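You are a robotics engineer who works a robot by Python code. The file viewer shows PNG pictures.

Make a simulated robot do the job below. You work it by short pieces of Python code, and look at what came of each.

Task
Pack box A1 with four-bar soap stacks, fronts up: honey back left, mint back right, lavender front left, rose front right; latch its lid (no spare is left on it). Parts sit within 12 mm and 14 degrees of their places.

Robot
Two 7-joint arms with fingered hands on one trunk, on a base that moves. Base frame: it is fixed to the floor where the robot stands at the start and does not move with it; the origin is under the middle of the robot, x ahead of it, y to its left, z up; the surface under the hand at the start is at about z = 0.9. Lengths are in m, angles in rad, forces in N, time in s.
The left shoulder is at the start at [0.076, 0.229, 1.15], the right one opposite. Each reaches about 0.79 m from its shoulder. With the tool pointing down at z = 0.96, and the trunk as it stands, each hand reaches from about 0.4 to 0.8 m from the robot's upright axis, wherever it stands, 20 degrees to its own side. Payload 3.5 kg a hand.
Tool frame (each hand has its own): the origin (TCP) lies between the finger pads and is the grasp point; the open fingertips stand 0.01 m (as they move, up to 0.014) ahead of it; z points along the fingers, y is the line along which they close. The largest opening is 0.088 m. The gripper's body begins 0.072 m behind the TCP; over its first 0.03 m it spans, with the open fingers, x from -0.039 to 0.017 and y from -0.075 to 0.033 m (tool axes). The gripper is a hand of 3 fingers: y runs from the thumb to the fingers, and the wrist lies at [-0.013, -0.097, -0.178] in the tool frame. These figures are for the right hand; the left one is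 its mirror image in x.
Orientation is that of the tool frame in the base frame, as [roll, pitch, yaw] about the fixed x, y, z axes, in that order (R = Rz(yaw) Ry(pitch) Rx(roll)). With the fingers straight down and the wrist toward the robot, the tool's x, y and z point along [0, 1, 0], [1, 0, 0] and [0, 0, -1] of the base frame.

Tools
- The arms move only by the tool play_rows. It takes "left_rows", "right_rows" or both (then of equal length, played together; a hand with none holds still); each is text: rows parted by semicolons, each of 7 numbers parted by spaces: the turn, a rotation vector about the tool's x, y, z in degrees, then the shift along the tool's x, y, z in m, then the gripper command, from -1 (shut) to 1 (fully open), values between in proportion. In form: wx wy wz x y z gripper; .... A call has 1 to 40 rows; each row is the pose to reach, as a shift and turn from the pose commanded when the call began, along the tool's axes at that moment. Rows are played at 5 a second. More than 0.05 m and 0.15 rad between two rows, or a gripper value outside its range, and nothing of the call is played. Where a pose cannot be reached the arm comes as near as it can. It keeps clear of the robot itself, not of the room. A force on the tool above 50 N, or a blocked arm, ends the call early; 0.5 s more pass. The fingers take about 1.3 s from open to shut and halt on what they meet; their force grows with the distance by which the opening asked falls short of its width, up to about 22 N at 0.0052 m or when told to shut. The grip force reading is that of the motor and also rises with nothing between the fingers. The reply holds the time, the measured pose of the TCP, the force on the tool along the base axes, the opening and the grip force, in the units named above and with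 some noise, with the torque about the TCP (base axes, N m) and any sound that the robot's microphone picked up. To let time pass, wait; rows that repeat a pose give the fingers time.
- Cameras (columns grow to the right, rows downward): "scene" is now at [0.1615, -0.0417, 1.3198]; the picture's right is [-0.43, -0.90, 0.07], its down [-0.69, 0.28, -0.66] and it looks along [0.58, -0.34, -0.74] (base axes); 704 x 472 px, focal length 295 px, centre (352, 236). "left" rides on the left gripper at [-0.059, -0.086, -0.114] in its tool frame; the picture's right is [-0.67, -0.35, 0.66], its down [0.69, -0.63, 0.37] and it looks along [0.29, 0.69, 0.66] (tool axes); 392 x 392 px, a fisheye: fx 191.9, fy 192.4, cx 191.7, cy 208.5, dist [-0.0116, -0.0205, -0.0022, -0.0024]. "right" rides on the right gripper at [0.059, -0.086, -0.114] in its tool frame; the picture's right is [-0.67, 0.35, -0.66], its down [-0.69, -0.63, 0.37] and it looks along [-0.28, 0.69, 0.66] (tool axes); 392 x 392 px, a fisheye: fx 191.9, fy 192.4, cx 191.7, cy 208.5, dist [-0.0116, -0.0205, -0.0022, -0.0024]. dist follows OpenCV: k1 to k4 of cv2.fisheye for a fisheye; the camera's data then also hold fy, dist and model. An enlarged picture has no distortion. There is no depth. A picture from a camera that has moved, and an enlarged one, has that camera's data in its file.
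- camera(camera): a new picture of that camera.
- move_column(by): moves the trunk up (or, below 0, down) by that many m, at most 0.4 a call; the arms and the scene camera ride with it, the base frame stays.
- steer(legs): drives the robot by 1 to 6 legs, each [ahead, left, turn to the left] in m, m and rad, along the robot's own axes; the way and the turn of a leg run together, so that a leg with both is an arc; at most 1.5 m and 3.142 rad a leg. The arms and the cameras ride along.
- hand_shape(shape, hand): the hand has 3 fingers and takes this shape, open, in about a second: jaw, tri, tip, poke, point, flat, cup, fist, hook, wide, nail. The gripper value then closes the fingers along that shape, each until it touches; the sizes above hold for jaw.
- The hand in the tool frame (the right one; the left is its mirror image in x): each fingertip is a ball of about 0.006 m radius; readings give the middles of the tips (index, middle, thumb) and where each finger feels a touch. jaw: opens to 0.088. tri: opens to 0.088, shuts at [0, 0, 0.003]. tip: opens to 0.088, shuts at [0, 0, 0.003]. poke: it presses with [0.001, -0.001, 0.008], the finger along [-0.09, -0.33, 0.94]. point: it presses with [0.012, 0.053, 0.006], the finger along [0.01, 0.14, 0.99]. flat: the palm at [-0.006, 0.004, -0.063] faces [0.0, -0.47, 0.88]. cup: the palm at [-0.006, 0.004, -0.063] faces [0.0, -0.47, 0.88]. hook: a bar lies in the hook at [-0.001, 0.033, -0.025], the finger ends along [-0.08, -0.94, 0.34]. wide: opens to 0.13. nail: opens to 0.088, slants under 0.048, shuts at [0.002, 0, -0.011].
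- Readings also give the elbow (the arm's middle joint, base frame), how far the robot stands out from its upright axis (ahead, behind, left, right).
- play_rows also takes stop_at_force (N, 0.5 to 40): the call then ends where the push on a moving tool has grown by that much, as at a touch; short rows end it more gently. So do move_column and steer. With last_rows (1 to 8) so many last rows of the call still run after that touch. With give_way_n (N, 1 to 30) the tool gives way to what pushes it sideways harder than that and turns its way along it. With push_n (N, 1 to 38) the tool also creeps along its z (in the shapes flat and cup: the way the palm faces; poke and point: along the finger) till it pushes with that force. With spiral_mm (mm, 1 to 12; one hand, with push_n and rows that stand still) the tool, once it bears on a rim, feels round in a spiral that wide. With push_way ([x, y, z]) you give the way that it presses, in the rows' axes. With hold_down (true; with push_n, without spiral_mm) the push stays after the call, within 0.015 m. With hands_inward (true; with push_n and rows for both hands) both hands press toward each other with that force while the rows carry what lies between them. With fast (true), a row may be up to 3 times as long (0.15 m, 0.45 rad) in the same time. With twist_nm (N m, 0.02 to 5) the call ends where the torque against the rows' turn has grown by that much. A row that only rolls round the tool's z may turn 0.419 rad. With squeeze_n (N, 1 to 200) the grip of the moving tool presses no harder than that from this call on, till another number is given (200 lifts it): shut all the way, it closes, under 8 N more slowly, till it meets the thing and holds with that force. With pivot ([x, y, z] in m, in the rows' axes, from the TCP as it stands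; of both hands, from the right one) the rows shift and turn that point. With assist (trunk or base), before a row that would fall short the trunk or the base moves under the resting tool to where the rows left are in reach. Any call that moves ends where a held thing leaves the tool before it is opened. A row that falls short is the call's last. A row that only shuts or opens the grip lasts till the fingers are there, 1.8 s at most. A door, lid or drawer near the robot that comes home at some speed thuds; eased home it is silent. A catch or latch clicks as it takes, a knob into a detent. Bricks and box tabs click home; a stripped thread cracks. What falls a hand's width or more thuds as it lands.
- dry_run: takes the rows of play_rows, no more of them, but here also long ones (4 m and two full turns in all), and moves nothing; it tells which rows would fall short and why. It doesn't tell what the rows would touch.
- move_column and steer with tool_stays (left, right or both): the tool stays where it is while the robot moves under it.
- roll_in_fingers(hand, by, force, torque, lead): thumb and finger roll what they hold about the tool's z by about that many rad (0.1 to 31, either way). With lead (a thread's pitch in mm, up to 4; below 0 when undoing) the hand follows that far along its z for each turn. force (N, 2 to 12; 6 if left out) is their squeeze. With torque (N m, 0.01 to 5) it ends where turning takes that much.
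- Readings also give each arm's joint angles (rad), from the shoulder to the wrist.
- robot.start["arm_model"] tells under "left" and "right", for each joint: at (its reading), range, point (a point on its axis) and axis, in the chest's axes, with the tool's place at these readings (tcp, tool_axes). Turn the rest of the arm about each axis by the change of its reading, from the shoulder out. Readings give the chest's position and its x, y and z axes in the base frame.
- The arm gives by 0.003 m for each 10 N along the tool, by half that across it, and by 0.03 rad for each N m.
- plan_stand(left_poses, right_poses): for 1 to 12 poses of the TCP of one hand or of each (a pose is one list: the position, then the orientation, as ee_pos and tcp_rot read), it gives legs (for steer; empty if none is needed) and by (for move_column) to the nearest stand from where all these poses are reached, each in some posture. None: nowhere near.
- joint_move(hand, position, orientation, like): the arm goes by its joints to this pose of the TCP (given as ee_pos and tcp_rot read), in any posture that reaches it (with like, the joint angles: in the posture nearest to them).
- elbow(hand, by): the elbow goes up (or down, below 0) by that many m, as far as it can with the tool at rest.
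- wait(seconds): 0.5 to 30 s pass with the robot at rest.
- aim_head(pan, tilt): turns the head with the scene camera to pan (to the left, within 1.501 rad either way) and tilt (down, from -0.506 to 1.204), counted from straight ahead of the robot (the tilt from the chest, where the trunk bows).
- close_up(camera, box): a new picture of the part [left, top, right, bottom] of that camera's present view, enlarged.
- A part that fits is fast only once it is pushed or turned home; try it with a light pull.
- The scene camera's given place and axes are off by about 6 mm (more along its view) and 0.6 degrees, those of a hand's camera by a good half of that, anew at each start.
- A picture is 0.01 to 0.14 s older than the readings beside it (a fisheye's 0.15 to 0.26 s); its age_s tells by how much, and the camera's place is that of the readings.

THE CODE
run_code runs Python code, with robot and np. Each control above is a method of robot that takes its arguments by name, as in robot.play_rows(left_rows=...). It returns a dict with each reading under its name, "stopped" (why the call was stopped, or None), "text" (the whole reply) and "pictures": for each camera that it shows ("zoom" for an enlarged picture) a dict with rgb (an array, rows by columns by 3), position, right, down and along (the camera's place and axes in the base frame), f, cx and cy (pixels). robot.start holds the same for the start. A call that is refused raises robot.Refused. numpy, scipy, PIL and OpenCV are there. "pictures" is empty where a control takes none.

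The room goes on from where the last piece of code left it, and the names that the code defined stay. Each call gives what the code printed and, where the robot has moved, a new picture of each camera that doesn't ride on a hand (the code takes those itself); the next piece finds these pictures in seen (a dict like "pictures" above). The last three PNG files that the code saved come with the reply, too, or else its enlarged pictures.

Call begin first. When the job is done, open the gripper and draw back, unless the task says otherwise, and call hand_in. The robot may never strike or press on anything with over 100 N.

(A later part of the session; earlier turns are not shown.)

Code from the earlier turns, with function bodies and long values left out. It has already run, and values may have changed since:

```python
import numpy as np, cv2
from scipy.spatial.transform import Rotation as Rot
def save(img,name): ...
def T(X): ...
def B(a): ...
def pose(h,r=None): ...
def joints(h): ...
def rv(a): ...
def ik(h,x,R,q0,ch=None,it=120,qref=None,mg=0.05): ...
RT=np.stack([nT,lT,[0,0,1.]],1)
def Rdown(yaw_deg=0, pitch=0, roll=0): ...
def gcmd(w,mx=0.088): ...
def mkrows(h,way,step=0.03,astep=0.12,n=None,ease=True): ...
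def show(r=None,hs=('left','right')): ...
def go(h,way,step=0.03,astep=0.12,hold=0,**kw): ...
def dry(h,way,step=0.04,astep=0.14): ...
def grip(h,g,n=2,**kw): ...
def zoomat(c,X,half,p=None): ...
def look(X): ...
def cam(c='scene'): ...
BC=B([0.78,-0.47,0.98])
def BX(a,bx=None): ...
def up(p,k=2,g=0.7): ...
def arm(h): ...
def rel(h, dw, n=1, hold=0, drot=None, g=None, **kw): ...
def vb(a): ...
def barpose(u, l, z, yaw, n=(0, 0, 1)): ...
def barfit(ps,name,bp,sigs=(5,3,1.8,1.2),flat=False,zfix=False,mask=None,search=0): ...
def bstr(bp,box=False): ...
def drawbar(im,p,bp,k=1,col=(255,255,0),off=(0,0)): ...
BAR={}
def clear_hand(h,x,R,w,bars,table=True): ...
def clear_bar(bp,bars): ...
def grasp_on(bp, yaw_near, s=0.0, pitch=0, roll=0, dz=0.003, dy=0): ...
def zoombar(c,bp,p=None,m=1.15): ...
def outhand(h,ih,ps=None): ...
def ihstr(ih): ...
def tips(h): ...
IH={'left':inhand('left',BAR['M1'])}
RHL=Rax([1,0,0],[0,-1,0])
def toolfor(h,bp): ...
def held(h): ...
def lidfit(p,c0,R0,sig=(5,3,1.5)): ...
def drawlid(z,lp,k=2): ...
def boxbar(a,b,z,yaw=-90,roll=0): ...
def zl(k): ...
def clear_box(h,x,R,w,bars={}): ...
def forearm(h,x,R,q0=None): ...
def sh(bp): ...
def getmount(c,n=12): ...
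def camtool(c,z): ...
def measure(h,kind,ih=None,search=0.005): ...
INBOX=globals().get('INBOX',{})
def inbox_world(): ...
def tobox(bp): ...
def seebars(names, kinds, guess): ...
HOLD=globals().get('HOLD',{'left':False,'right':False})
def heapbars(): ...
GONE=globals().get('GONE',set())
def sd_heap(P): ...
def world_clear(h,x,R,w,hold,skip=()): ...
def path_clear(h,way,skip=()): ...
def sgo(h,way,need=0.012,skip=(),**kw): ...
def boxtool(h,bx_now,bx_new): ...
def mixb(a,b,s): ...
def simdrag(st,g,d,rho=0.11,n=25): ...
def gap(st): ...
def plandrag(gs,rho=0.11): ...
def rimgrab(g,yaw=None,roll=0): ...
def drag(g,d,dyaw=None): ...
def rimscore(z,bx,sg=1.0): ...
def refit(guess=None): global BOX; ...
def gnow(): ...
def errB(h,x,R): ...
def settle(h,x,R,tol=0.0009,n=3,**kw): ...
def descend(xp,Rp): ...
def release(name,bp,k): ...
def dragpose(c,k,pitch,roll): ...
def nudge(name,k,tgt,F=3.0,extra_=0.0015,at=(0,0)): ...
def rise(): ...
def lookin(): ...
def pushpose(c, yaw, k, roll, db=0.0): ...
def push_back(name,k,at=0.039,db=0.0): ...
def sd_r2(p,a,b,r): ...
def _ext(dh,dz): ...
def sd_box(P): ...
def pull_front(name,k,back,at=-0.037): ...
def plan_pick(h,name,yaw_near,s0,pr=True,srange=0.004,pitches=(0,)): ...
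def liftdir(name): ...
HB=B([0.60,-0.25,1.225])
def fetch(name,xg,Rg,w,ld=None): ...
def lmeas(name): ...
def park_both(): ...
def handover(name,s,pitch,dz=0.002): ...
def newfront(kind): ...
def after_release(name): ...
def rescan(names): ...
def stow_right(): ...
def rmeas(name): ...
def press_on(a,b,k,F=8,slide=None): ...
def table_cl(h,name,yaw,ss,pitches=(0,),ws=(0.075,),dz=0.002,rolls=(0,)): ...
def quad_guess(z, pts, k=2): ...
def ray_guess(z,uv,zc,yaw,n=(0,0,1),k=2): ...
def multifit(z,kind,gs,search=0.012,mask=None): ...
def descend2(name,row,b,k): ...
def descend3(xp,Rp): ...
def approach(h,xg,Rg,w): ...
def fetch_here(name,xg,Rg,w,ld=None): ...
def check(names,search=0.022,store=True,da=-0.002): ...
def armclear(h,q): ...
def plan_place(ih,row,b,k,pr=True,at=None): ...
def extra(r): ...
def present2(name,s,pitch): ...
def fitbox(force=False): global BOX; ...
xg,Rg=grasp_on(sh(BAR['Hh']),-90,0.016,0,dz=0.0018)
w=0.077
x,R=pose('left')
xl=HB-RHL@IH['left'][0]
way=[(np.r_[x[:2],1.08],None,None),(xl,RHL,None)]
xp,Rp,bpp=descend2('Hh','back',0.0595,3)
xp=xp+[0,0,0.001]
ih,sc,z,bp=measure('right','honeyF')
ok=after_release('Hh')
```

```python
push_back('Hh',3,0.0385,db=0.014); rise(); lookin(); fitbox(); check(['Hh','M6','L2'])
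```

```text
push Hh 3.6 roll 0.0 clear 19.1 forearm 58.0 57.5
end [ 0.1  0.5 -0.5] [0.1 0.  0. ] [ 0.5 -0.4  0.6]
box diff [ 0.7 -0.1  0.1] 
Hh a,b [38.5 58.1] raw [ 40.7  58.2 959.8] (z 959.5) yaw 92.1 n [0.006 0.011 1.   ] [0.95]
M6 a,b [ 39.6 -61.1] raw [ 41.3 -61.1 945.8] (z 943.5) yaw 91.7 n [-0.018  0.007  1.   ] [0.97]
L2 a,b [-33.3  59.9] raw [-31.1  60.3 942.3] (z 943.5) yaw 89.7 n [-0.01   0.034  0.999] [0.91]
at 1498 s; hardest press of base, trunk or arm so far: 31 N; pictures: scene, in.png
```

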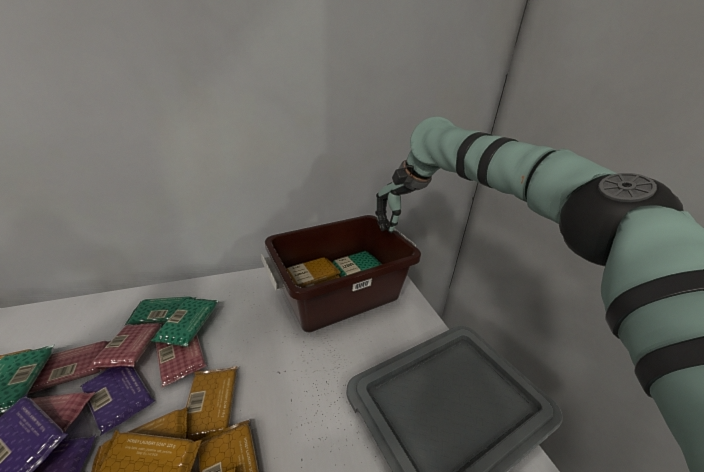

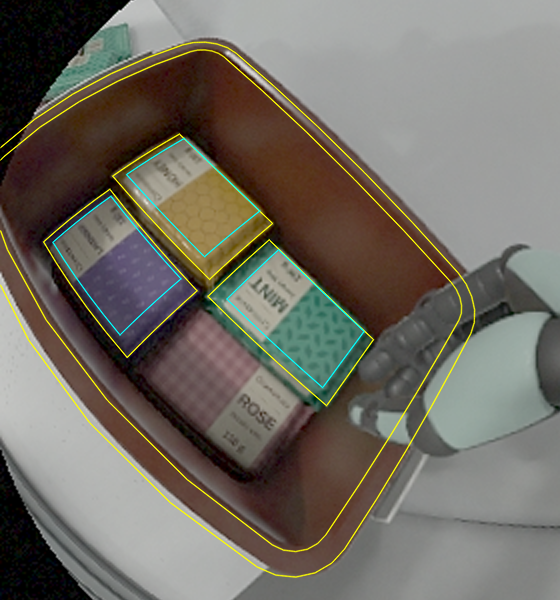

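```python
stow_right(); look(B([0.76,-0.10,0.92])); rescan(['R5','M5','M4'])
bp=sh(BAR['M4']); xg,Rg=grasp_on(bp,65,-0.006,0,dz=0.0022,dy=-0.0015); w=0.074
oth={k:sh(b) for k,b in heapbars().items() if k!='M4' and np.linalg.norm(b[0]-bp[0])<0.2}
print(clear_hand('left',xg,Rg,w,oth)[:3],clear_hand('left',xg,Rg,0.066,oth)[:2],world_clear('left',xg,Rg,w,False,skip=('heap','table')))
xa=xg+[0,0,0.12]; way=[(xa+[0,0,0.04],Rg,gcmd(w)),(xa,None,None),(xg,None,None)]
print(dry('left',way)[:400])
q=joints('left'); x,R=pose('left')
for s in np.linspace(0,1,7):
    q,e=ik('left',x+(xa-x)*s,R@rv(Rot.from_matrix(R.T@Rg).as_rotvec()*s),q); print(round(e,4),armclear('left',q),q.round(2))
q,e=ik('left',xg,Rg,q); print(round(e,4),armclear('left',q),q.round(2),forearm('left',xg,Rg,q))
```

```text
R5 across [-0.1  0.  -0.1] along -0.3 turn 0.1 [0.88] 
M5 across [-0.2  0.1 -0.2] along -1.4 turn 0.2 [0.79] 
M4 across [-0.1  0.1 -0.1] along -1.8 turn 0.3 [0.96] 
[(2.3, 'R5', 'ftip'), (2.5, 'M5', 'ftip'), (15.2, 'table', 'ftip')] [(3.3, 'M5', 'ftip'), (5.9, 'R5', 'ftip')] (0.026579652091504157, 'box', 'cam')
every row is in reach
left fingertips at the last pose, as now bent (base frame): [[0.693, -0.384, 0.924], [0.684, -0.374, 0.923], [0.619, -0.443, 0.924]]
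0.0 (0.203, 0.198, array([0.31, 0.24, 1.25])) [ 1.64  1.52 -0.86  1.88  2.24 -1.65  0.91]
0.0 (0.211, 0.196, array([0.34, 0.22, 1.25])) [ 1.69  1.4  -0.98  1.89  2.04 -1.69  1.27]
0.0 (0.231, 0.193, array([0.38, 0.19, 1.25])) [ 1.76  1.26 -1.12  1.85  1.9  -1.79  1.64]
0.0 (0.261, 0.191, array([0.41, 0.15, 1.26])) [ 1.82  1.1  -1.25  1.73  1.85 -1.9   1.97]
0.0 (0.299, 0.188, array([0.44, 0.1 , 1.26])) [ 1.86  0.91 -1.38  1.53  1.87 -1.99  2.24]
0.0001 (0.345, 0.184, array([0.46, 0.04, 1.25])) [ 1.89  0.7  -1.48  1.23  1.93 -2.06  2.45]
0.0002 (0.39, 0.174, array([ 0.47, -0.04,  1.22])) [ 1.89  0.41 -1.54  0.75  1.98 -2.11  2.52]
0.0002 (0.381, 0.085, array([ 0.48, -0.04,  1.16])) [ 1.7   0.34 -1.59  0.74  1.79 -1.89  2.51] (61.7, 0.0002, array([ 0.476, -0.045,  1.157]))
at 1502 s; hardest press of base, trunk or arm so far: 31 N; pictures: scene, scan.png
```

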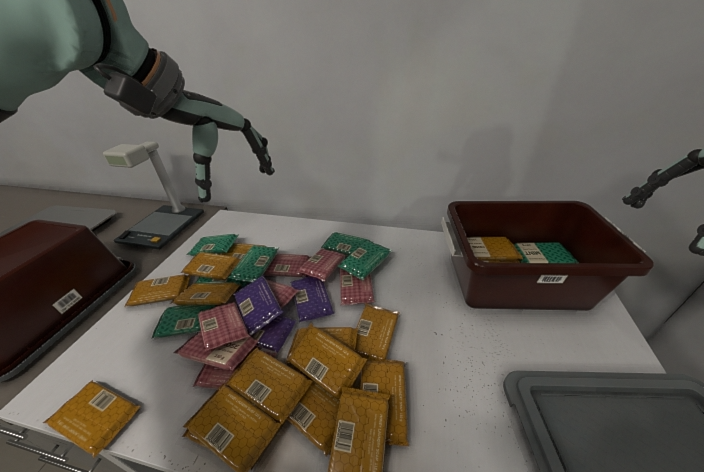

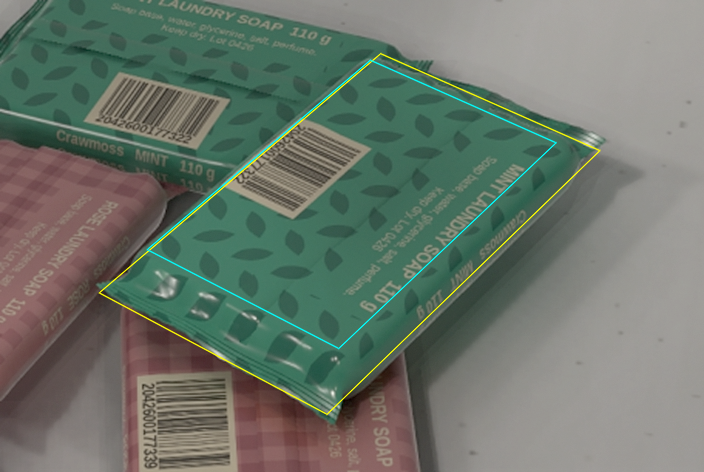

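```python
sgo('left',way[:2],need=0.015,step=0.02,astep=0.08,hold=1); arm('left'); print(forearm('left',xg,Rg))
go('left',(xg+[0,0,0.05],Rg,None),step=0.015)
ok=fetch_here('M4',xg,Rg,w,ld=np.array([0,0,1.])); print(ok); show(); arm('left')
```

```text
left q [ 1.89  0.42 -1.56  0.77  1.99 -2.1   2.52] elbow [ 0.467 -0.04   1.225] wrist [ 0.706 -0.206  1.223]
(61.7, 0.0002, array([ 0.476, -0.046,  1.159]))
err (tool) [-0.8 -0.2  0.5]
err (tool) [-0.8 -0.2  0.5]
left tips [[-5.0, 37.9, 4.5], [9.3, 39.3, 2.7], [0.0, -38.0, 2.6]] touch [[-5.8, 35.0, 3.4], [9.5, 34.8, 3.1], [0.2, -33.9, 2.5]] op 0.0651 gf 18.3
geom c(mm) [-5.1  0.3  1.7] X [1.    0.002 0.001] Z [ 0.001 -0.003 -1.   ]
F [-0.9, -0.2, -0.5]
left holds c(mm) [-6.3  1.   1.8] X [ 1.     0.005 -0.019] Z [-0.019 -0.01  -1.   ] [0.95]
left tips [[-5.0, 37.9, 4.5], [8.6, 37.9, 2.8], [0.0, -38.0, 2.6]] touch [[-4.7, 34.9, 2.8], [9.3, 35.2, 2.9], [0.2, -35.0, 3.3]] op 0.0651 gf 18.6
True
l T [ 0.7637 -0.1265  0.9908] y [ 0.427  0.904 -0.003] z [ 0.003 -0.004 -1.   ] F [-0.2 -0.6 -1.4] op 0.0651 gf 18.0
r T [ 0.6201 -0.4998  1.1687] y [0.986 0.169 0.   ] z [-0.058  0.34  -0.939] F [-1.2 -0.7 -0.6] op 0.0807 gf 0.1
left q [ 1.8   0.4  -1.54  0.79  1.89 -2.02  2.54] elbow [ 0.472 -0.039  1.195] wrist [ 0.707 -0.205  1.171]
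at 1517 s; hardest press of base, trunk or arm so far: 31 N; pictures: scene, 2414_zoom.png
```

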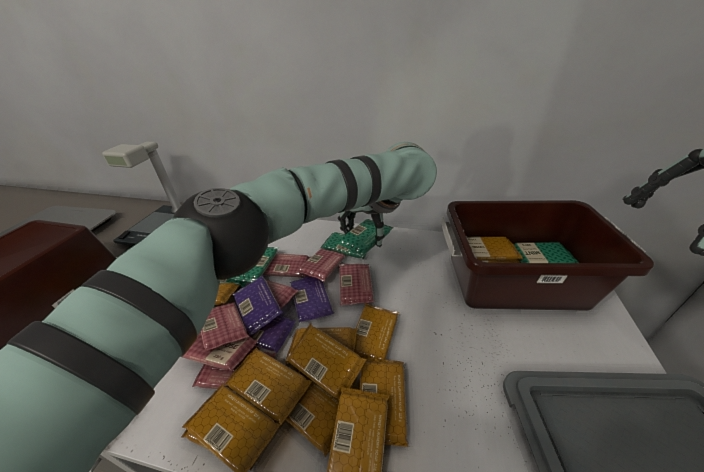

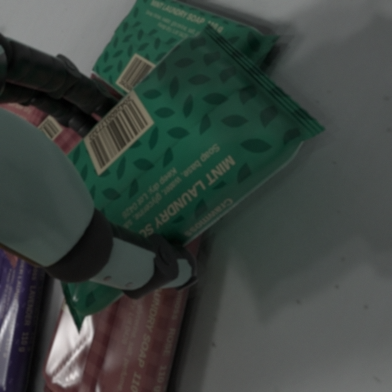

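```python
oth={k:sh(b) for k,b in heapbars().items() if np.linalg.norm(b[0]-BAR['M5'][0])<0.2}
best=None
for l in(-0.0685,-0.078,-0.088):
    tg=barpose(0.8277+(l+0.0685)*0.19+0.001,l,0.9238,79.2); tgs=sh(tg); x1,R1=toolfor('left',tgs); x2,R2=grasp_on(tgs,-11,-0.0165,0,dz=0.002)
    print(l,clear_hand('left',x1,R1,0.079,oth)[:2],clear_hand('left',x2,R2,0.079,oth)[:2],clear_bar(tgs,oth)[:2])
tg=barpose(0.8265,-0.078,0.9238,79.2); tgs=sh(tg); x1,R1=toolfor('left',tgs); x,R=pose('left')
sgo('left',[(np.r_[x1[:2],x[2]+0.005],R1,None)],need=0.008,step=0.012,astep=0.07,hold=1); assert held('left'); lmeas('M4'); arm('left')
x1,R1=toolfor('left',tgs); go('left',(x1+[0,0,0.012],R1,None),step=0.008,hold=1); settle('left',x1+[0,0,0.012],R1,tol=0.0012)
r=go('left',(x1-[0,0,0.002],R1,None),step=0.002,stop_at_force=2.0); print('stop err',((pose('left')[0]-x1)@RT*1000).round(1))
bnow=outhand('left',IH['left']); print(bstr(bnow))
grip('left',gcmd(0.079),n=2); HOLD['left']=False; GONE.discard('M4')
rel('left',[0,0,0.07],n=6); sgo('left',(B([0.62,0.05,1.15]),Rdown(-25),None),need=0.005)
c=T(bnow[0]); Rb=RT.T@bnow[1]; g=barpose(c[0],c[1],0.9238,np.degrees(np.arctan2(Rb[1,0],Rb[0,0])))
z=zoombar('scene',g,m=1.3); bp,sc=barfit(z,'mintB',g,search=0.008); print(bstr(bp),sc); BAR['M4']=bp
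z=zoombar('scene',BAR['R7'],m=1.3); bp,sc=barfit(z,'roseB',BAR['R7'],search=0.008,flat=True,zfix=True); print('R7',bstr(bp),sc); R7n=bp
z=zoomat('scene',B([0.73,-0.08,0.92]),85); im=up(z,2,0.6); drawbar(im,z,bp,2); drawbar(im,z,BAR['M4'],2); save(im,'a.png')
```

```text
-0.0685 [(-1.5, 'R5', 'ttip'), (8.5, 'M5', 'ftip')] [(-1.3, 'R5', 'ttip'), (8.0, 'M5', 'ttip')] [(0.4, 'M5'), (10.0, 'R5')]
-0.078 [(-1.5, 'R5', 'ttip'), (8.5, 'M5', 'ftip')] [(-1.4, 'R5', 'ttip'), (8.0, 'M5', 'ttip')] [(0.4, 'M5'), (10.0, 'R5')]
-0.088 [(-1.1, 'R5', 'ttip'), (8.5, 'M5', 'ftip')] [(-1.5, 'R5', 'ttip'), (8.0, 'M5', 'ttip')] [(0.4, 'M5'), (10.0, 'R5')]
left holds c(mm) [-6.3  0.8  1.9] X [ 1.     0.007 -0.019] Z [-0.019 -0.003 -1.   ] [0.95]
left q [ 1.6   0.69 -1.21  0.83  1.69 -1.17  0.64] elbow [0.464 0.061 1.17 ] wrist [ 0.736 -0.036  1.178]
STOPPED: stopped in row 8 (left hand): the force on the tool changed by as much as was asked; the commanded pose now lies on the row's line, as far along as the tool got
stop err [-0.1  1.4  0.5]
c [ 0.8269 -0.0763  0.9252] yaw 79.4 n [ 0.    -0.002  1.   ]
c [ 0.8251 -0.0768  0.9235] yaw 80.6 n [-0.001  0.003  1.   ] [0.96]
R7 c [ 0.704  -0.1182  0.908 ] yaw -164.9 n [0. 0. 1.] [0.87]
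at 1532 s; hardest press of base, trunk or arm so far: 31 N; pictures: scene, a.png
```

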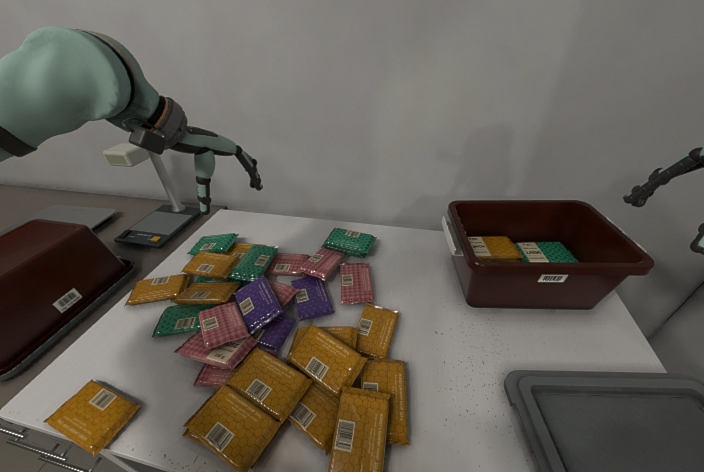

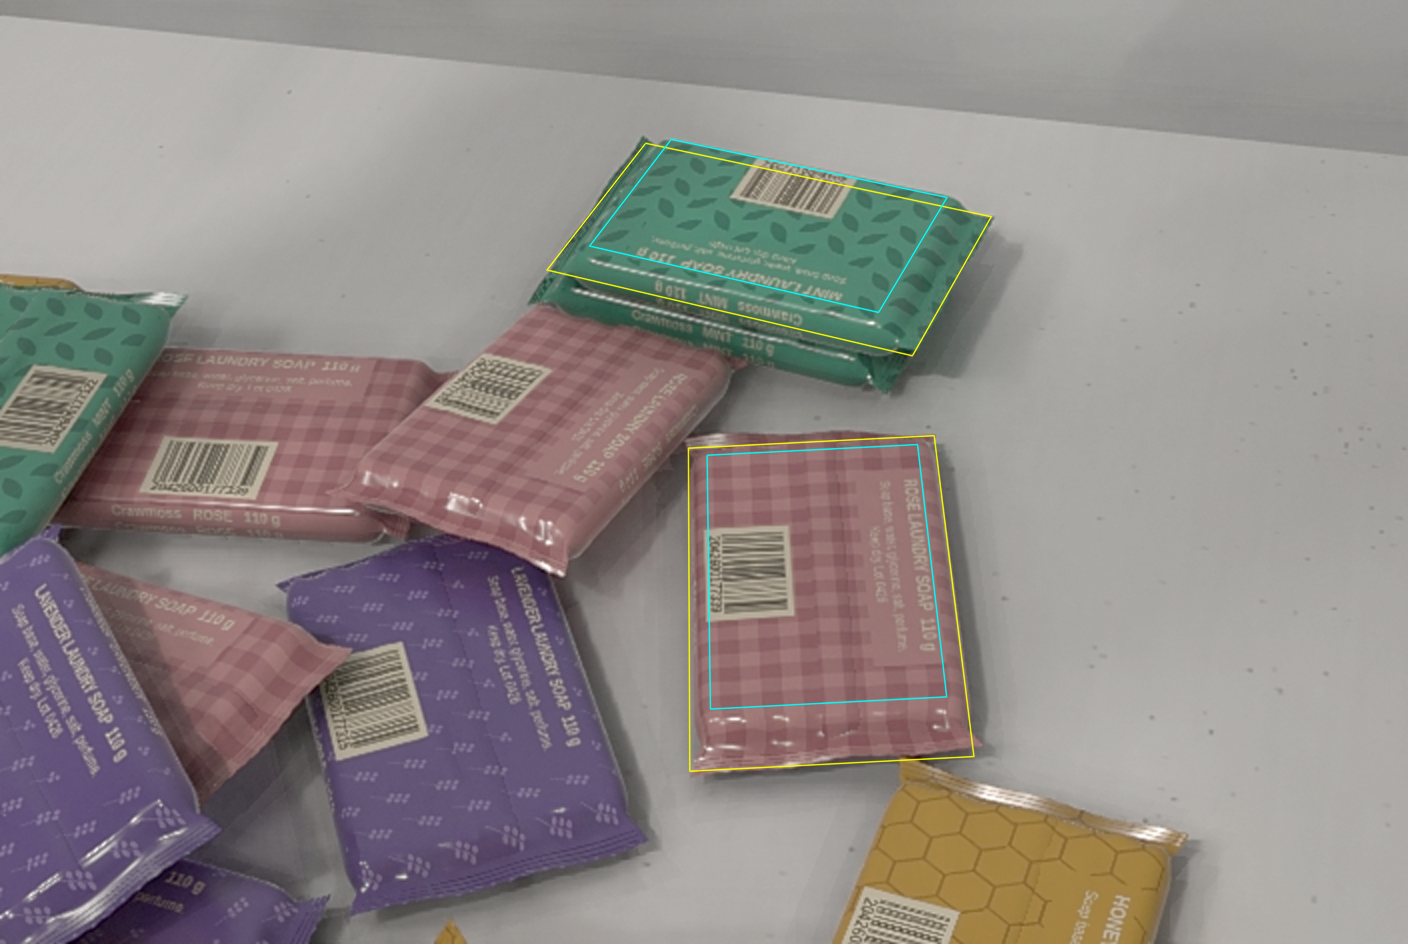

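```python
BAR['R7']=R7n; bp=sh(BAR['R7']); xg,Rg=grasp_on(bp,-75,0.016,0,dz=0.0012); w=0.077
oth={k:sh(b) for k,b in heapbars().items() if k!='R7' and np.linalg.norm(b[0]-bp[0])<0.2}
print(clear_hand('left',xg,Rg,w,oth)[:3],world_clear('left',xg,Rg,w,False,skip=('heap','table')))
approach('left',xg,Rg,w); arm('left')
ok=fetch_here('R7',xg,Rg,w,ld=np.array([0,0,1.])); print(ok); show(); arm('left')
```

```text
[(-1.3, 'table', 'ftip'), (11.0, 'L5', 'thumb'), (16.1, 'R5', 'thumb')] (0.12815112104905457, 'box', 'middle')
elbow [0.433 0.129 1.093] e 0.0001
left q [ 1.36  0.87 -1.    1.3   2.2  -1.35 -0.32] elbow [0.431 0.129 1.128] wrist [ 0.675 -0.023  1.15 ]
err (tool) [ 1.4  0.4 -0.3]
err (tool) [-0.4  0.4  0.5]
left tips [[-5.2, 38.2, 4.2], [10.1, 37.8, 2.6], [0.7, -38.1, 3.4]] touch [[-4.5, 34.2, 3.2], [9.1, 35.4, 4.5], [-0.4, -33.6, 2.0]] op 0.0661 gf 17.4
geom c(mm) [16.5 -0.1  0.9] X [-1.    -0.002 -0.004] Z [ 0.004  0.003 -1.   ]
F [-0.8, -0.8, -1.4]
left holds c(mm) [17.1 -0.4  1.8] X [-0.999 -0.008 -0.037] Z [ 0.037 -0.003 -0.999] [0.83]
left tips [[-5.0, 37.5, 3.0], [10.1, 37.8, 2.6], [-0.1, -39.2, 3.2]] touch [[-4.4, 34.6, 3.4], [10.5, 33.8, 3.0], [0.4, -35.2, 1.5]] op 0.064 gf 18.0
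True
l T [ 0.6894 -0.1232  0.9713] y [ 0.263 -0.965 -0.001] z [ 0.002  0.001 -1.   ] F [ 0.2  0.8 -1. ] op 0.0639 gf 17.9
r T [ 0.6206 -0.5011  1.1689] y [ 0.986  0.17  -0.001] z [-0.059  0.339 -0.939] F [-0.2 -0.7 -0.3] op 0.0807 gf 0.2
left q [ 1.35  0.87 -0.98  1.32  2.18 -1.36 -0.3 ] elbow [0.432 0.132 1.128] wrist [ 0.671 -0.025  1.151]
at 1547 s; hardest press of base, trunk or arm so far: 31 N; pictures: scene, 2451_zoom.png
```

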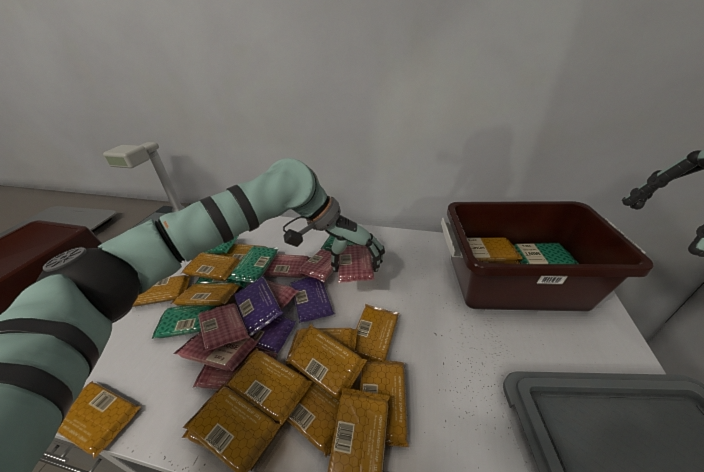

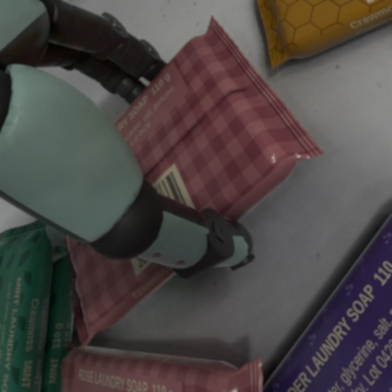

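```python
rel('left',[0,0,0.03],n=3)
present('R7',0.0138,-2); handover('R7',0.0138,-2,dz=0.0015); rmeas('R7'); park_both(); rmeas('R7'); look(BC); im=fitbox()
INBOX['M6']=(np.array([0.038,-0.0606,zl(2)]),INBOX['M6'][1]); INBOX['L2']=(np.array([-0.0349,0.0606,zl(2)]),INBOX['L2'][1]); INBOX['Hh']=(np.array([0.037,0.0585,zl(3)]),INBOX['Hh'][1])
xp,Rp,bpp=descend2('R7','front',-0.0600,2)
```

```text
left holds c(mm) [17.3 -0.4  1.9] X [-0.999 -0.012 -0.042] Z [ 0.042 -0.003 -0.999] [0.82]
left q [ 2.1   1.26 -1.8   2.12  2.46  0.44  0.86] elbow [0.362 0.173 1.306] wrist [ 0.502 -0.067  1.231]
left holds c(mm) [16.9 -0.5  2. ] X [-0.998 -0.011 -0.055] Z [ 0.055 -0.001 -0.998] [0.83]
finger gap 5.4
err [-0.3 -2.   0. ]
right tips [[4.6, 38.9, 3.4], [-9.3, 39.7, 3.2], [0.3, -36.2, 3.1]] touch [[4.9, 36.0, 2.7], [-9.0, 35.8, 2.7], [0.6, -32.9, 2.1]] op 0.0671 gf 19.0
right holds c(mm) [14.7  1.5 -1. ] X [ 0.999  0.037 -0.012] Z [-0.012 -0.016 -1.   ] [0.93] tips mid y 0.5
right holds c(mm) [15.1  1.1 -0.8] X [ 1.     0.03  -0.005] Z [-0.004 -0.012 -1.   ] [0.97] tips mid y 0.7
box diff [1.2 0.  0.3] 
right holds c(mm) [15.4  1.2 -1.1] X [0.999 0.037 0.006] Z [ 0.006 -0.003 -1.   ] [0.97] tips mid y 1.1
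plan a,dz,roll,pitch [-34.   22.3   0.    0. ] min 1.1 [(1.1, 'box', 'thumb'), (1.4, 'M6', 'ftip'), (1.6, 'box', 'ttip'), (17.4, 'M2', 'ftip')] forearm (60.5, 0.0001, array([ 0.409, -0.679,  1.166]))
at 1580 s; hardest press of base, trunk or arm so far: 31 N; pictures: scene, 2489_zoom.png, 2493_zoom.png, 2498_zoom.png
```

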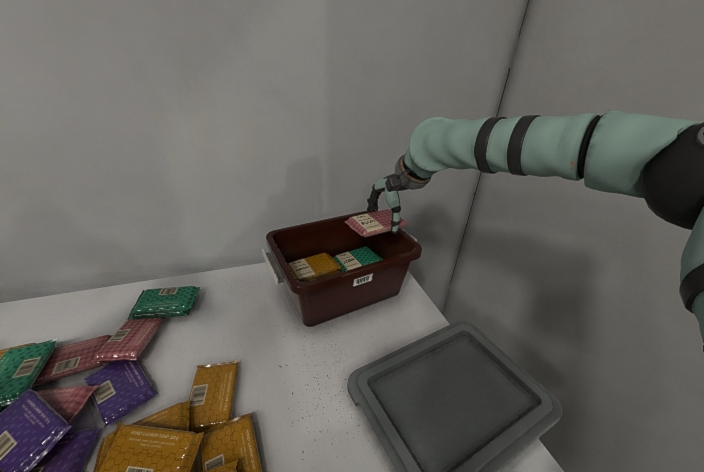

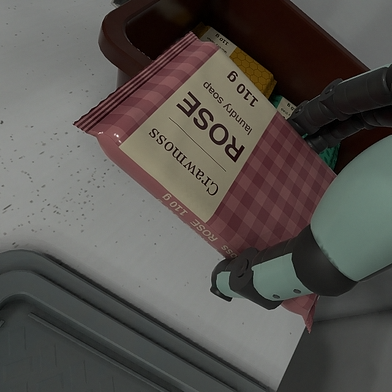

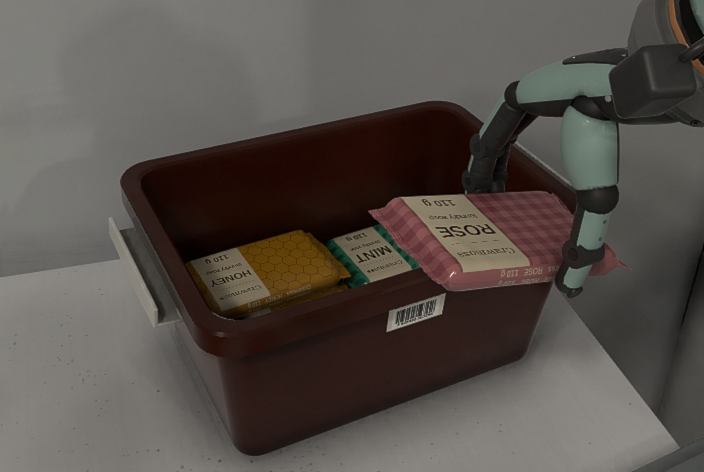

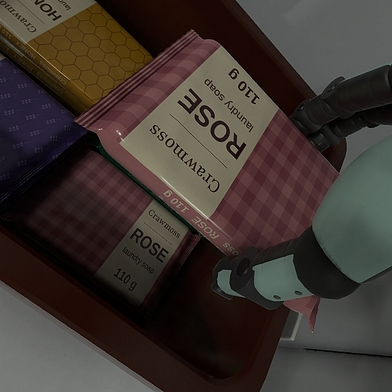

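```python
descend3(xp,Rp)
ih,sc,z,bp=measure('right','roseF'); print(ihstr(ih),sc,bstr(bp,True))
release('R7',bpp,2); ok=after_release('R7'); print(ok)
rise(); lookin(); fitbox(); check(['Hh','M6','L2','R7']); arm('left')
```

```text
forearm (60.5, 0.0, array([ 0.419, -0.643,  1.256]))
at release [ 0.8  0.5 -0.3] [-0.  -0.1  0.1] [-0.1  0.6  0.2] forearm (60.0, 0.0001, array([ 0.419, -0.646,  1.251]))
c(mm) [15.1  1.  -0.6] X [0.999 0.033 0.039] Z [ 0.04  -0.004 -0.999] [0.8] c [-0.0336 -0.0629  0.9659] yaw 90.2 n [-0.003  0.036  0.999]
right tips [[5.4, 39.6, 3.9], [-9.5, 40.0, 2.8], [0.2, -40.5, 3.5]] touch [None, None, [3.1, -48.5, 1.6]] op 0.0695 gf 0.0
landed [-32.5 -60.9 945. ] yaw 89.6 [0.002 0.006 1.   ] [0.67]
True
box diff [0.7 0.2 0. ] 
Hh a,b [36.9 59.6] raw [ 38.9  59.7 960.1] (z 959.5) yaw 92.1 n [0.013 0.009 1.   ] [0.95]
M6 a,b [ 37.7 -59.6] raw [ 39.3 -59.5 945.8] (z 943.5) yaw 91.6 n [-0.013  0.005  1.   ] [0.97]
L2 a,b [-35.   61.8] raw [-32.8  62.2 942.6] (z 943.5) yaw 89.7 n [-0.003  0.029  1.   ] [0.91]
R7 a,b [-33.9 -60.8] raw [-32.  -60.8 945.2] (z 943.5) yaw 89.7 n [-0.004  0.005  1.   ] [0.97]
left q [ 1.96  1.59 -1.27  1.9   2.26 -1.49  0.82] elbow [0.285 0.233 1.286] wrist [0.491 0.054 1.38 ]
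at 1597 s; hardest press of base, trunk or arm so far: 31 N; pictures: scene, in.png
```

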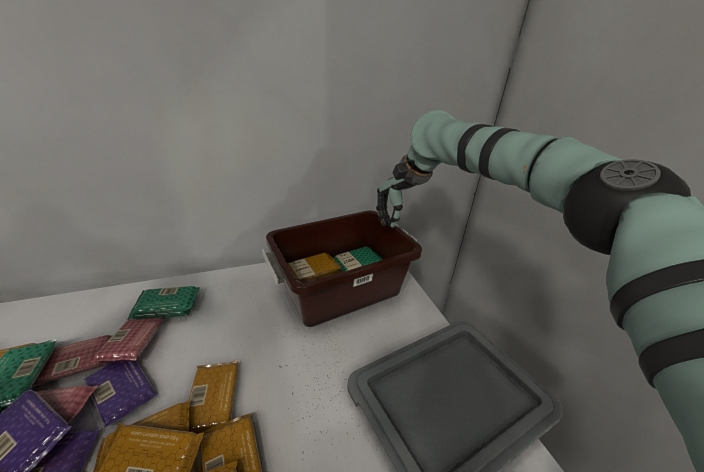

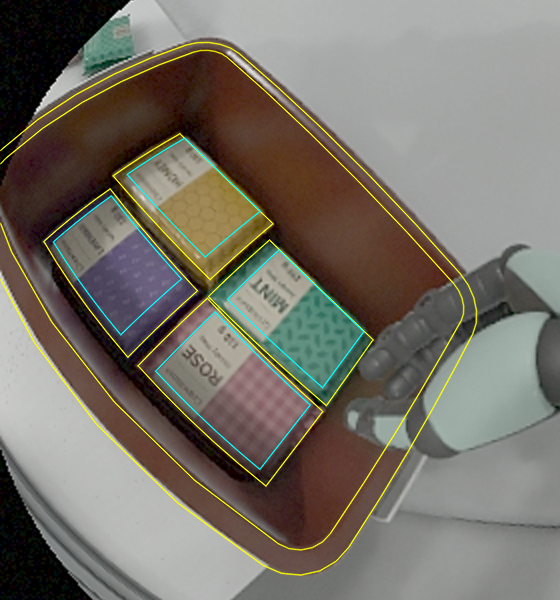

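```python
stow_right(); look(B([0.76,-0.05,0.92])); rescan(['R5','M4'])
c=T(BAR['M4'][0]); Rb=RT.T@BAR['M4'][1]; BAR['M4']=barpose(c[0],c[1],0.9238,np.degrees(np.arctan2(Rb[1,0],Rb[0,0])))
bp=sh(BAR['M4']); xg,Rg=grasp_on(bp,-10,-0.016,0,dz=0.0016); w=0.078
oth={k:sh(b) for k,b in heapbars().items() if k!='M4' and np.linalg.norm(b[0]-bp[0])<0.2}
print(clear_hand('left',xg,Rg,w,oth)[:3],world_clear('left',xg,Rg,w,False,skip=('heap','table')))
approach('left',xg,Rg,w); arm('left')
ok=fetch_here('M4',xg,Rg,w,ld=np.array([0,0,1.])); print(ok); show(); arm('left')
```

```text
R5 across [-0.4  0.8 -0.1] along -1.2 turn 0.1 [0.87] 
M4 across [-0.1  0.4  0. ] along -1.8 turn 0.1 [0.96] 
[(-2.2, 'R5', 'ttip'), (7.2, 'M5', 'ftip'), (14.9, 'table', 'ftip')] (0.0501036268932974, 'wall', 'middle')
elbow [0.466 0.06  1.147] e 0.0001
left q [ 1.64  0.72 -1.4   0.85  1.76 -1.05  0.66] elbow [0.462 0.068 1.18 ] wrist [ 0.734 -0.031  1.164]
err (tool) [-0.5 -1.9 -0.9]
err (tool) [-0.4 -0.2 -0.5]
left tips [[-5.3, 40.5, 4.3], [9.0, 38.0, 2.8], [0.8, -37.6, 2.3]] touch [[-4.6, 34.4, -2.2], [8.9, 34.2, 3.7], [-0.1, -34.9, 3.4]] op 0.0697 gf 17.3
geom c(mm) [-15.3   0.8   2. ] X [ 1.    -0.003 -0.004] Z [-0.004  0.004 -1.   ]
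F [0.2, -0.1, -1.5]
left holds c(mm) [-15.9   0.1   3.5] X [ 0.996 -0.007 -0.094] Z [-0.094  0.011 -0.996] [0.95]
left tips [[-4.8, 39.0, 4.8], [10.2, 37.1, 3.3], [1.4, -38.9, 3.1]] touch [[-5.2, 33.4, 0.1], [10.1, 33.6, 2.2], [1.3, -35.4, 3.0]] op 0.0702 gf 18.0
True
l T [ 0.8285 -0.0593  0.9912] y [ 0.986 -0.166  0.003] z [ 0.002 -0.003 -1.   ] F [ 0.4  0.2 -0.3] op 0.0709 gf 17.7
r T [ 0.6185 -0.4977  1.1727] y [0.986 0.168 0.001] z [-0.057  0.334 -0.941] F [-0.8  0.2 -1. ] op 0.0806 gf 0.1
left q [ 1.65  0.74 -1.4   0.86  1.76 -1.05  0.66] elbow [0.459 0.072 1.182] wrist [ 0.732 -0.03   1.17 ]
at 1615 s; hardest press of base, trunk or arm so far: 31 N; pictures: scene, scan.png
```

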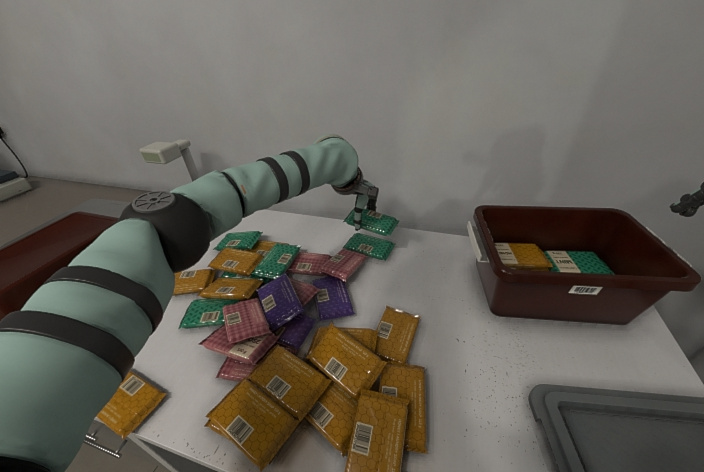

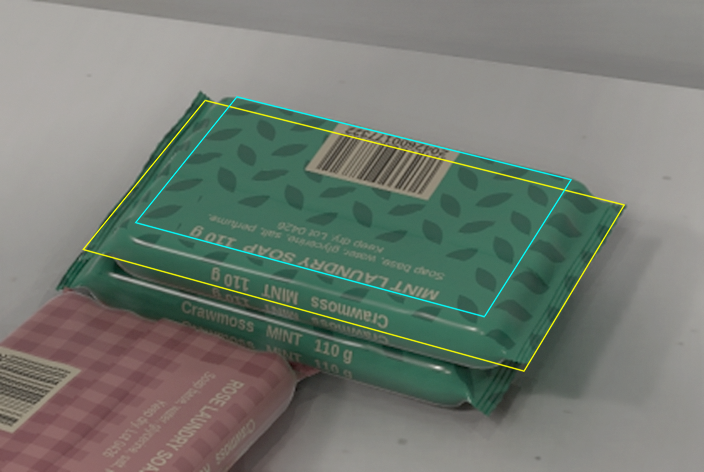

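```python
lmeas('M4'); assert abs(IH['left'][1][2,0])<0.16 and IH['left'][0][2]<0.0055
present('M4',-0.0148,9); handover('M4',-0.0148,9,dz=0.0015); rmeas('M4'); park_both(); rmeas('M4'); look(BC); im=fitbox()
xp,Rp,bpp=descend2('M4','back',-0.0600,3)
```

```text
left holds c(mm) [-15.8   0.3   3.6] X [ 0.995 -0.011 -0.098] Z [-0.098  0.01  -0.995] [0.95]
left holds c(mm) [-15.8   0.3   3.6] X [ 0.995 -0.01  -0.098] Z [-0.097  0.01  -0.995] [0.95]
left q [ 1.19  1.05 -0.74  2.14  0.81 -0.54  2.56] elbow [0.392 0.185 1.115] wrist [ 0.499 -0.067  1.199]
left holds c(mm) [-15.8   1.6   4.8] X [ 0.991 -0.022 -0.134] Z [-0.134  0.018 -0.99 ] [0.96]
finger gap 6.4
err [ 0.5 -0.1  0.5]
right tips [[4.8, 37.8, 3.5], [-9.7, 38.0, 2.8], [1.2, -37.0, 2.9]] touch [[4.4, 35.2, 3.2], [-8.6, 35.6, 1.1], [1.5, -34.6, 2.2]] op 0.0636 gf 18.6
right holds c(mm) [-12.7   0.6  -6.6] X [-0.975 -0.023 -0.224] Z [ 0.224 -0.046 -0.973] [0.95] tips mid y 0.6
right holds c(mm) [-12.8   0.7  -6.6] X [-0.975 -0.009 -0.223] Z [ 0.224 -0.052 -0.973] [0.98] tips mid y 1.2
box diff [1.  0.3 0.2] 
right holds c(mm) [-12.7   1.   -7.3] X [-0.973 -0.008 -0.23 ] Z [ 0.23  -0.061 -0.971] [0.97] tips mid y 1.3
plan a,dz,roll,pitch [27.9 12.4  0.   0. ] min 2.0 [(1.2, 'M6', 'ftip'), (2.0, 'box', 'middle'), (8.9, 'R7', 'ttip'), (9.1, 'box', 'index')] forearm (58.8, 0.0002, array([ 0.458, -0.604,  1.144]))
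at 1649 s; hardest press of base, trunk or arm so far: 31 N; pictures: scene, 2595_zoom.png, 2599_zoom.png, 2604_zoom.png
```

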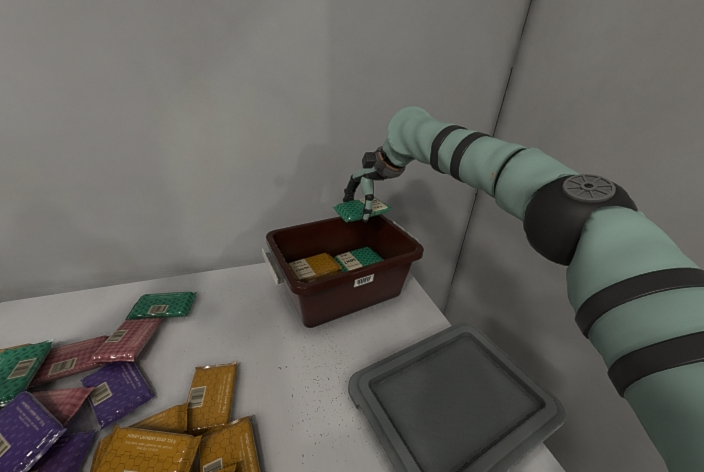

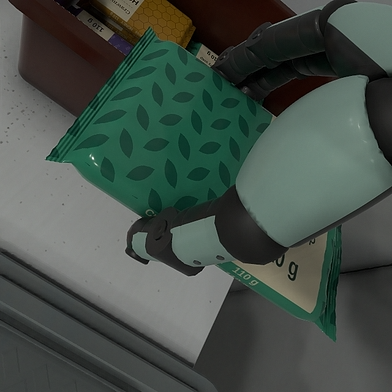

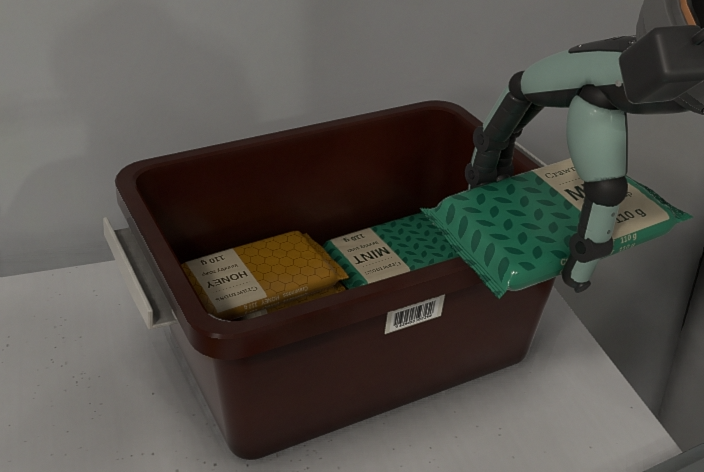

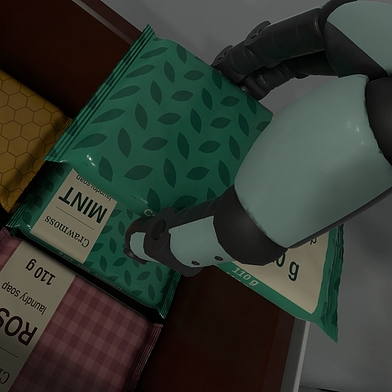

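```python
descend3(xp,Rp)
ih,sc,z,bp=measure('right','mintF'); print(ihstr(ih),sc,bstr(bp,True))
release('M4',bpp,3)
x,R=pose('right'); go('right',(x+vb([-0.002,0,0]),R,gcmd(0.074)),hold=2); tips('right')
ok=after_release('M4'); print(ok); save(up(cam('right'),2,0.5),'r.png')
```

```text
forearm (62.5, 0.0001, array([ 0.46 , -0.598,  1.183]))
at release [-1.1  1.1  0.6] [ 0.1 -0.1 -0.1] [-0.5 -0.1  0.1] forearm (62.4, 0.0003, array([ 0.459, -0.602,  1.18 ]))
c(mm) [-12.7   0.7  -7.6] X [-0.972 -0.003 -0.236] Z [ 0.235 -0.065 -0.969] [0.97] c [ 0.0273 -0.0594  0.9739] yaw -89.8 n [-0.005  0.006  0.999]
right tips [[5.7, 40.1, 4.6], [-9.0, 41.7, 4.0], [-0.5, -41.5, 2.7]] touch [] op 0.0697 gf 0.1
right tips [[4.5, 43.2, 4.0], [-9.4, 42.8, 3.7], [-0.2, -43.4, 2.5]] touch [] op 0.0756 gf 0.1
landed [ 23.5 -56.4 961.9] yaw -92.0 [-0.008 -0.002  1.   ] [0.65]
True
at 1665 s; hardest press of base, trunk or arm so far: 31 N; pictures: scene, r.png
```

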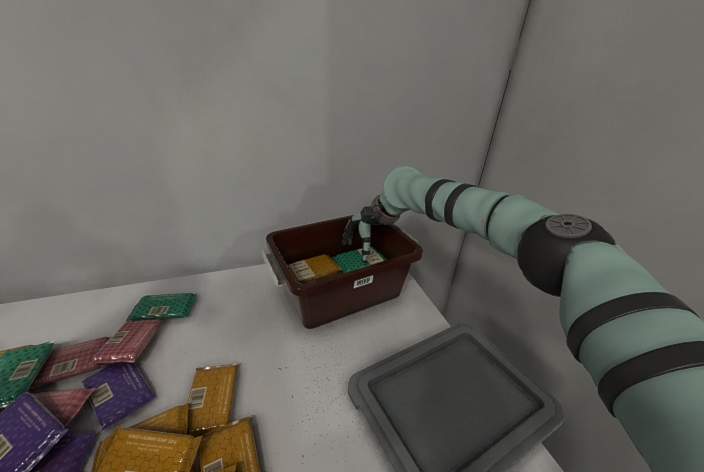

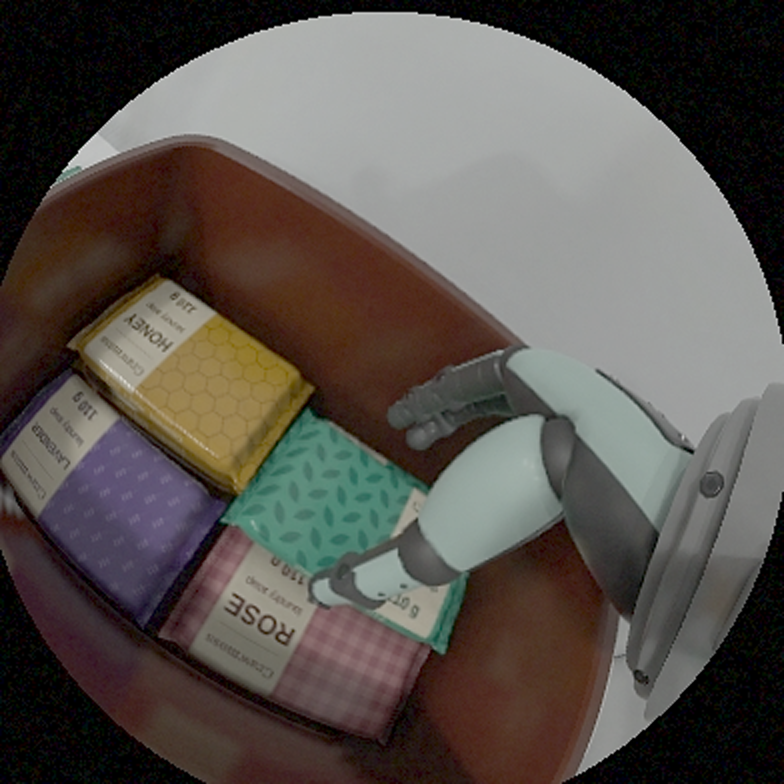

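```python
rise(); lookin(); check(['Hh','M4','R7'])
p=cam('right'); z=zoomat('right',BX([0.03,0.0,0.96]),40,p); save(up(z,3,0.5),'b.png')
look(BC); z=zoomat('scene',BX([0.03,0.0,0.96]),40); save(up(z,2,0.5),'c.png')
```

```text
Hh a,b [36.4 59.7] raw [ 38.7  60.  958.9] (z 959.5) yaw 92.1 n [0.013 0.008 1.   ] [0.95]
M4 a,b [ 20.9 -57.3] raw [ 22.9 -57.3 960.4] (z 959.5) yaw -91.9 n [-0.008  0.004  1.   ] [0.99]
R7 a,b [-34.3 -60.7] raw [-32.2 -60.8 943.6] (z 943.5) yaw 89.8 n [0.004 0.004 1.   ] [0.9]
at 1670 s; hardest press of base, trunk or arm so far: 31 N; pictures: scene, in.png, b.png, c.png
```

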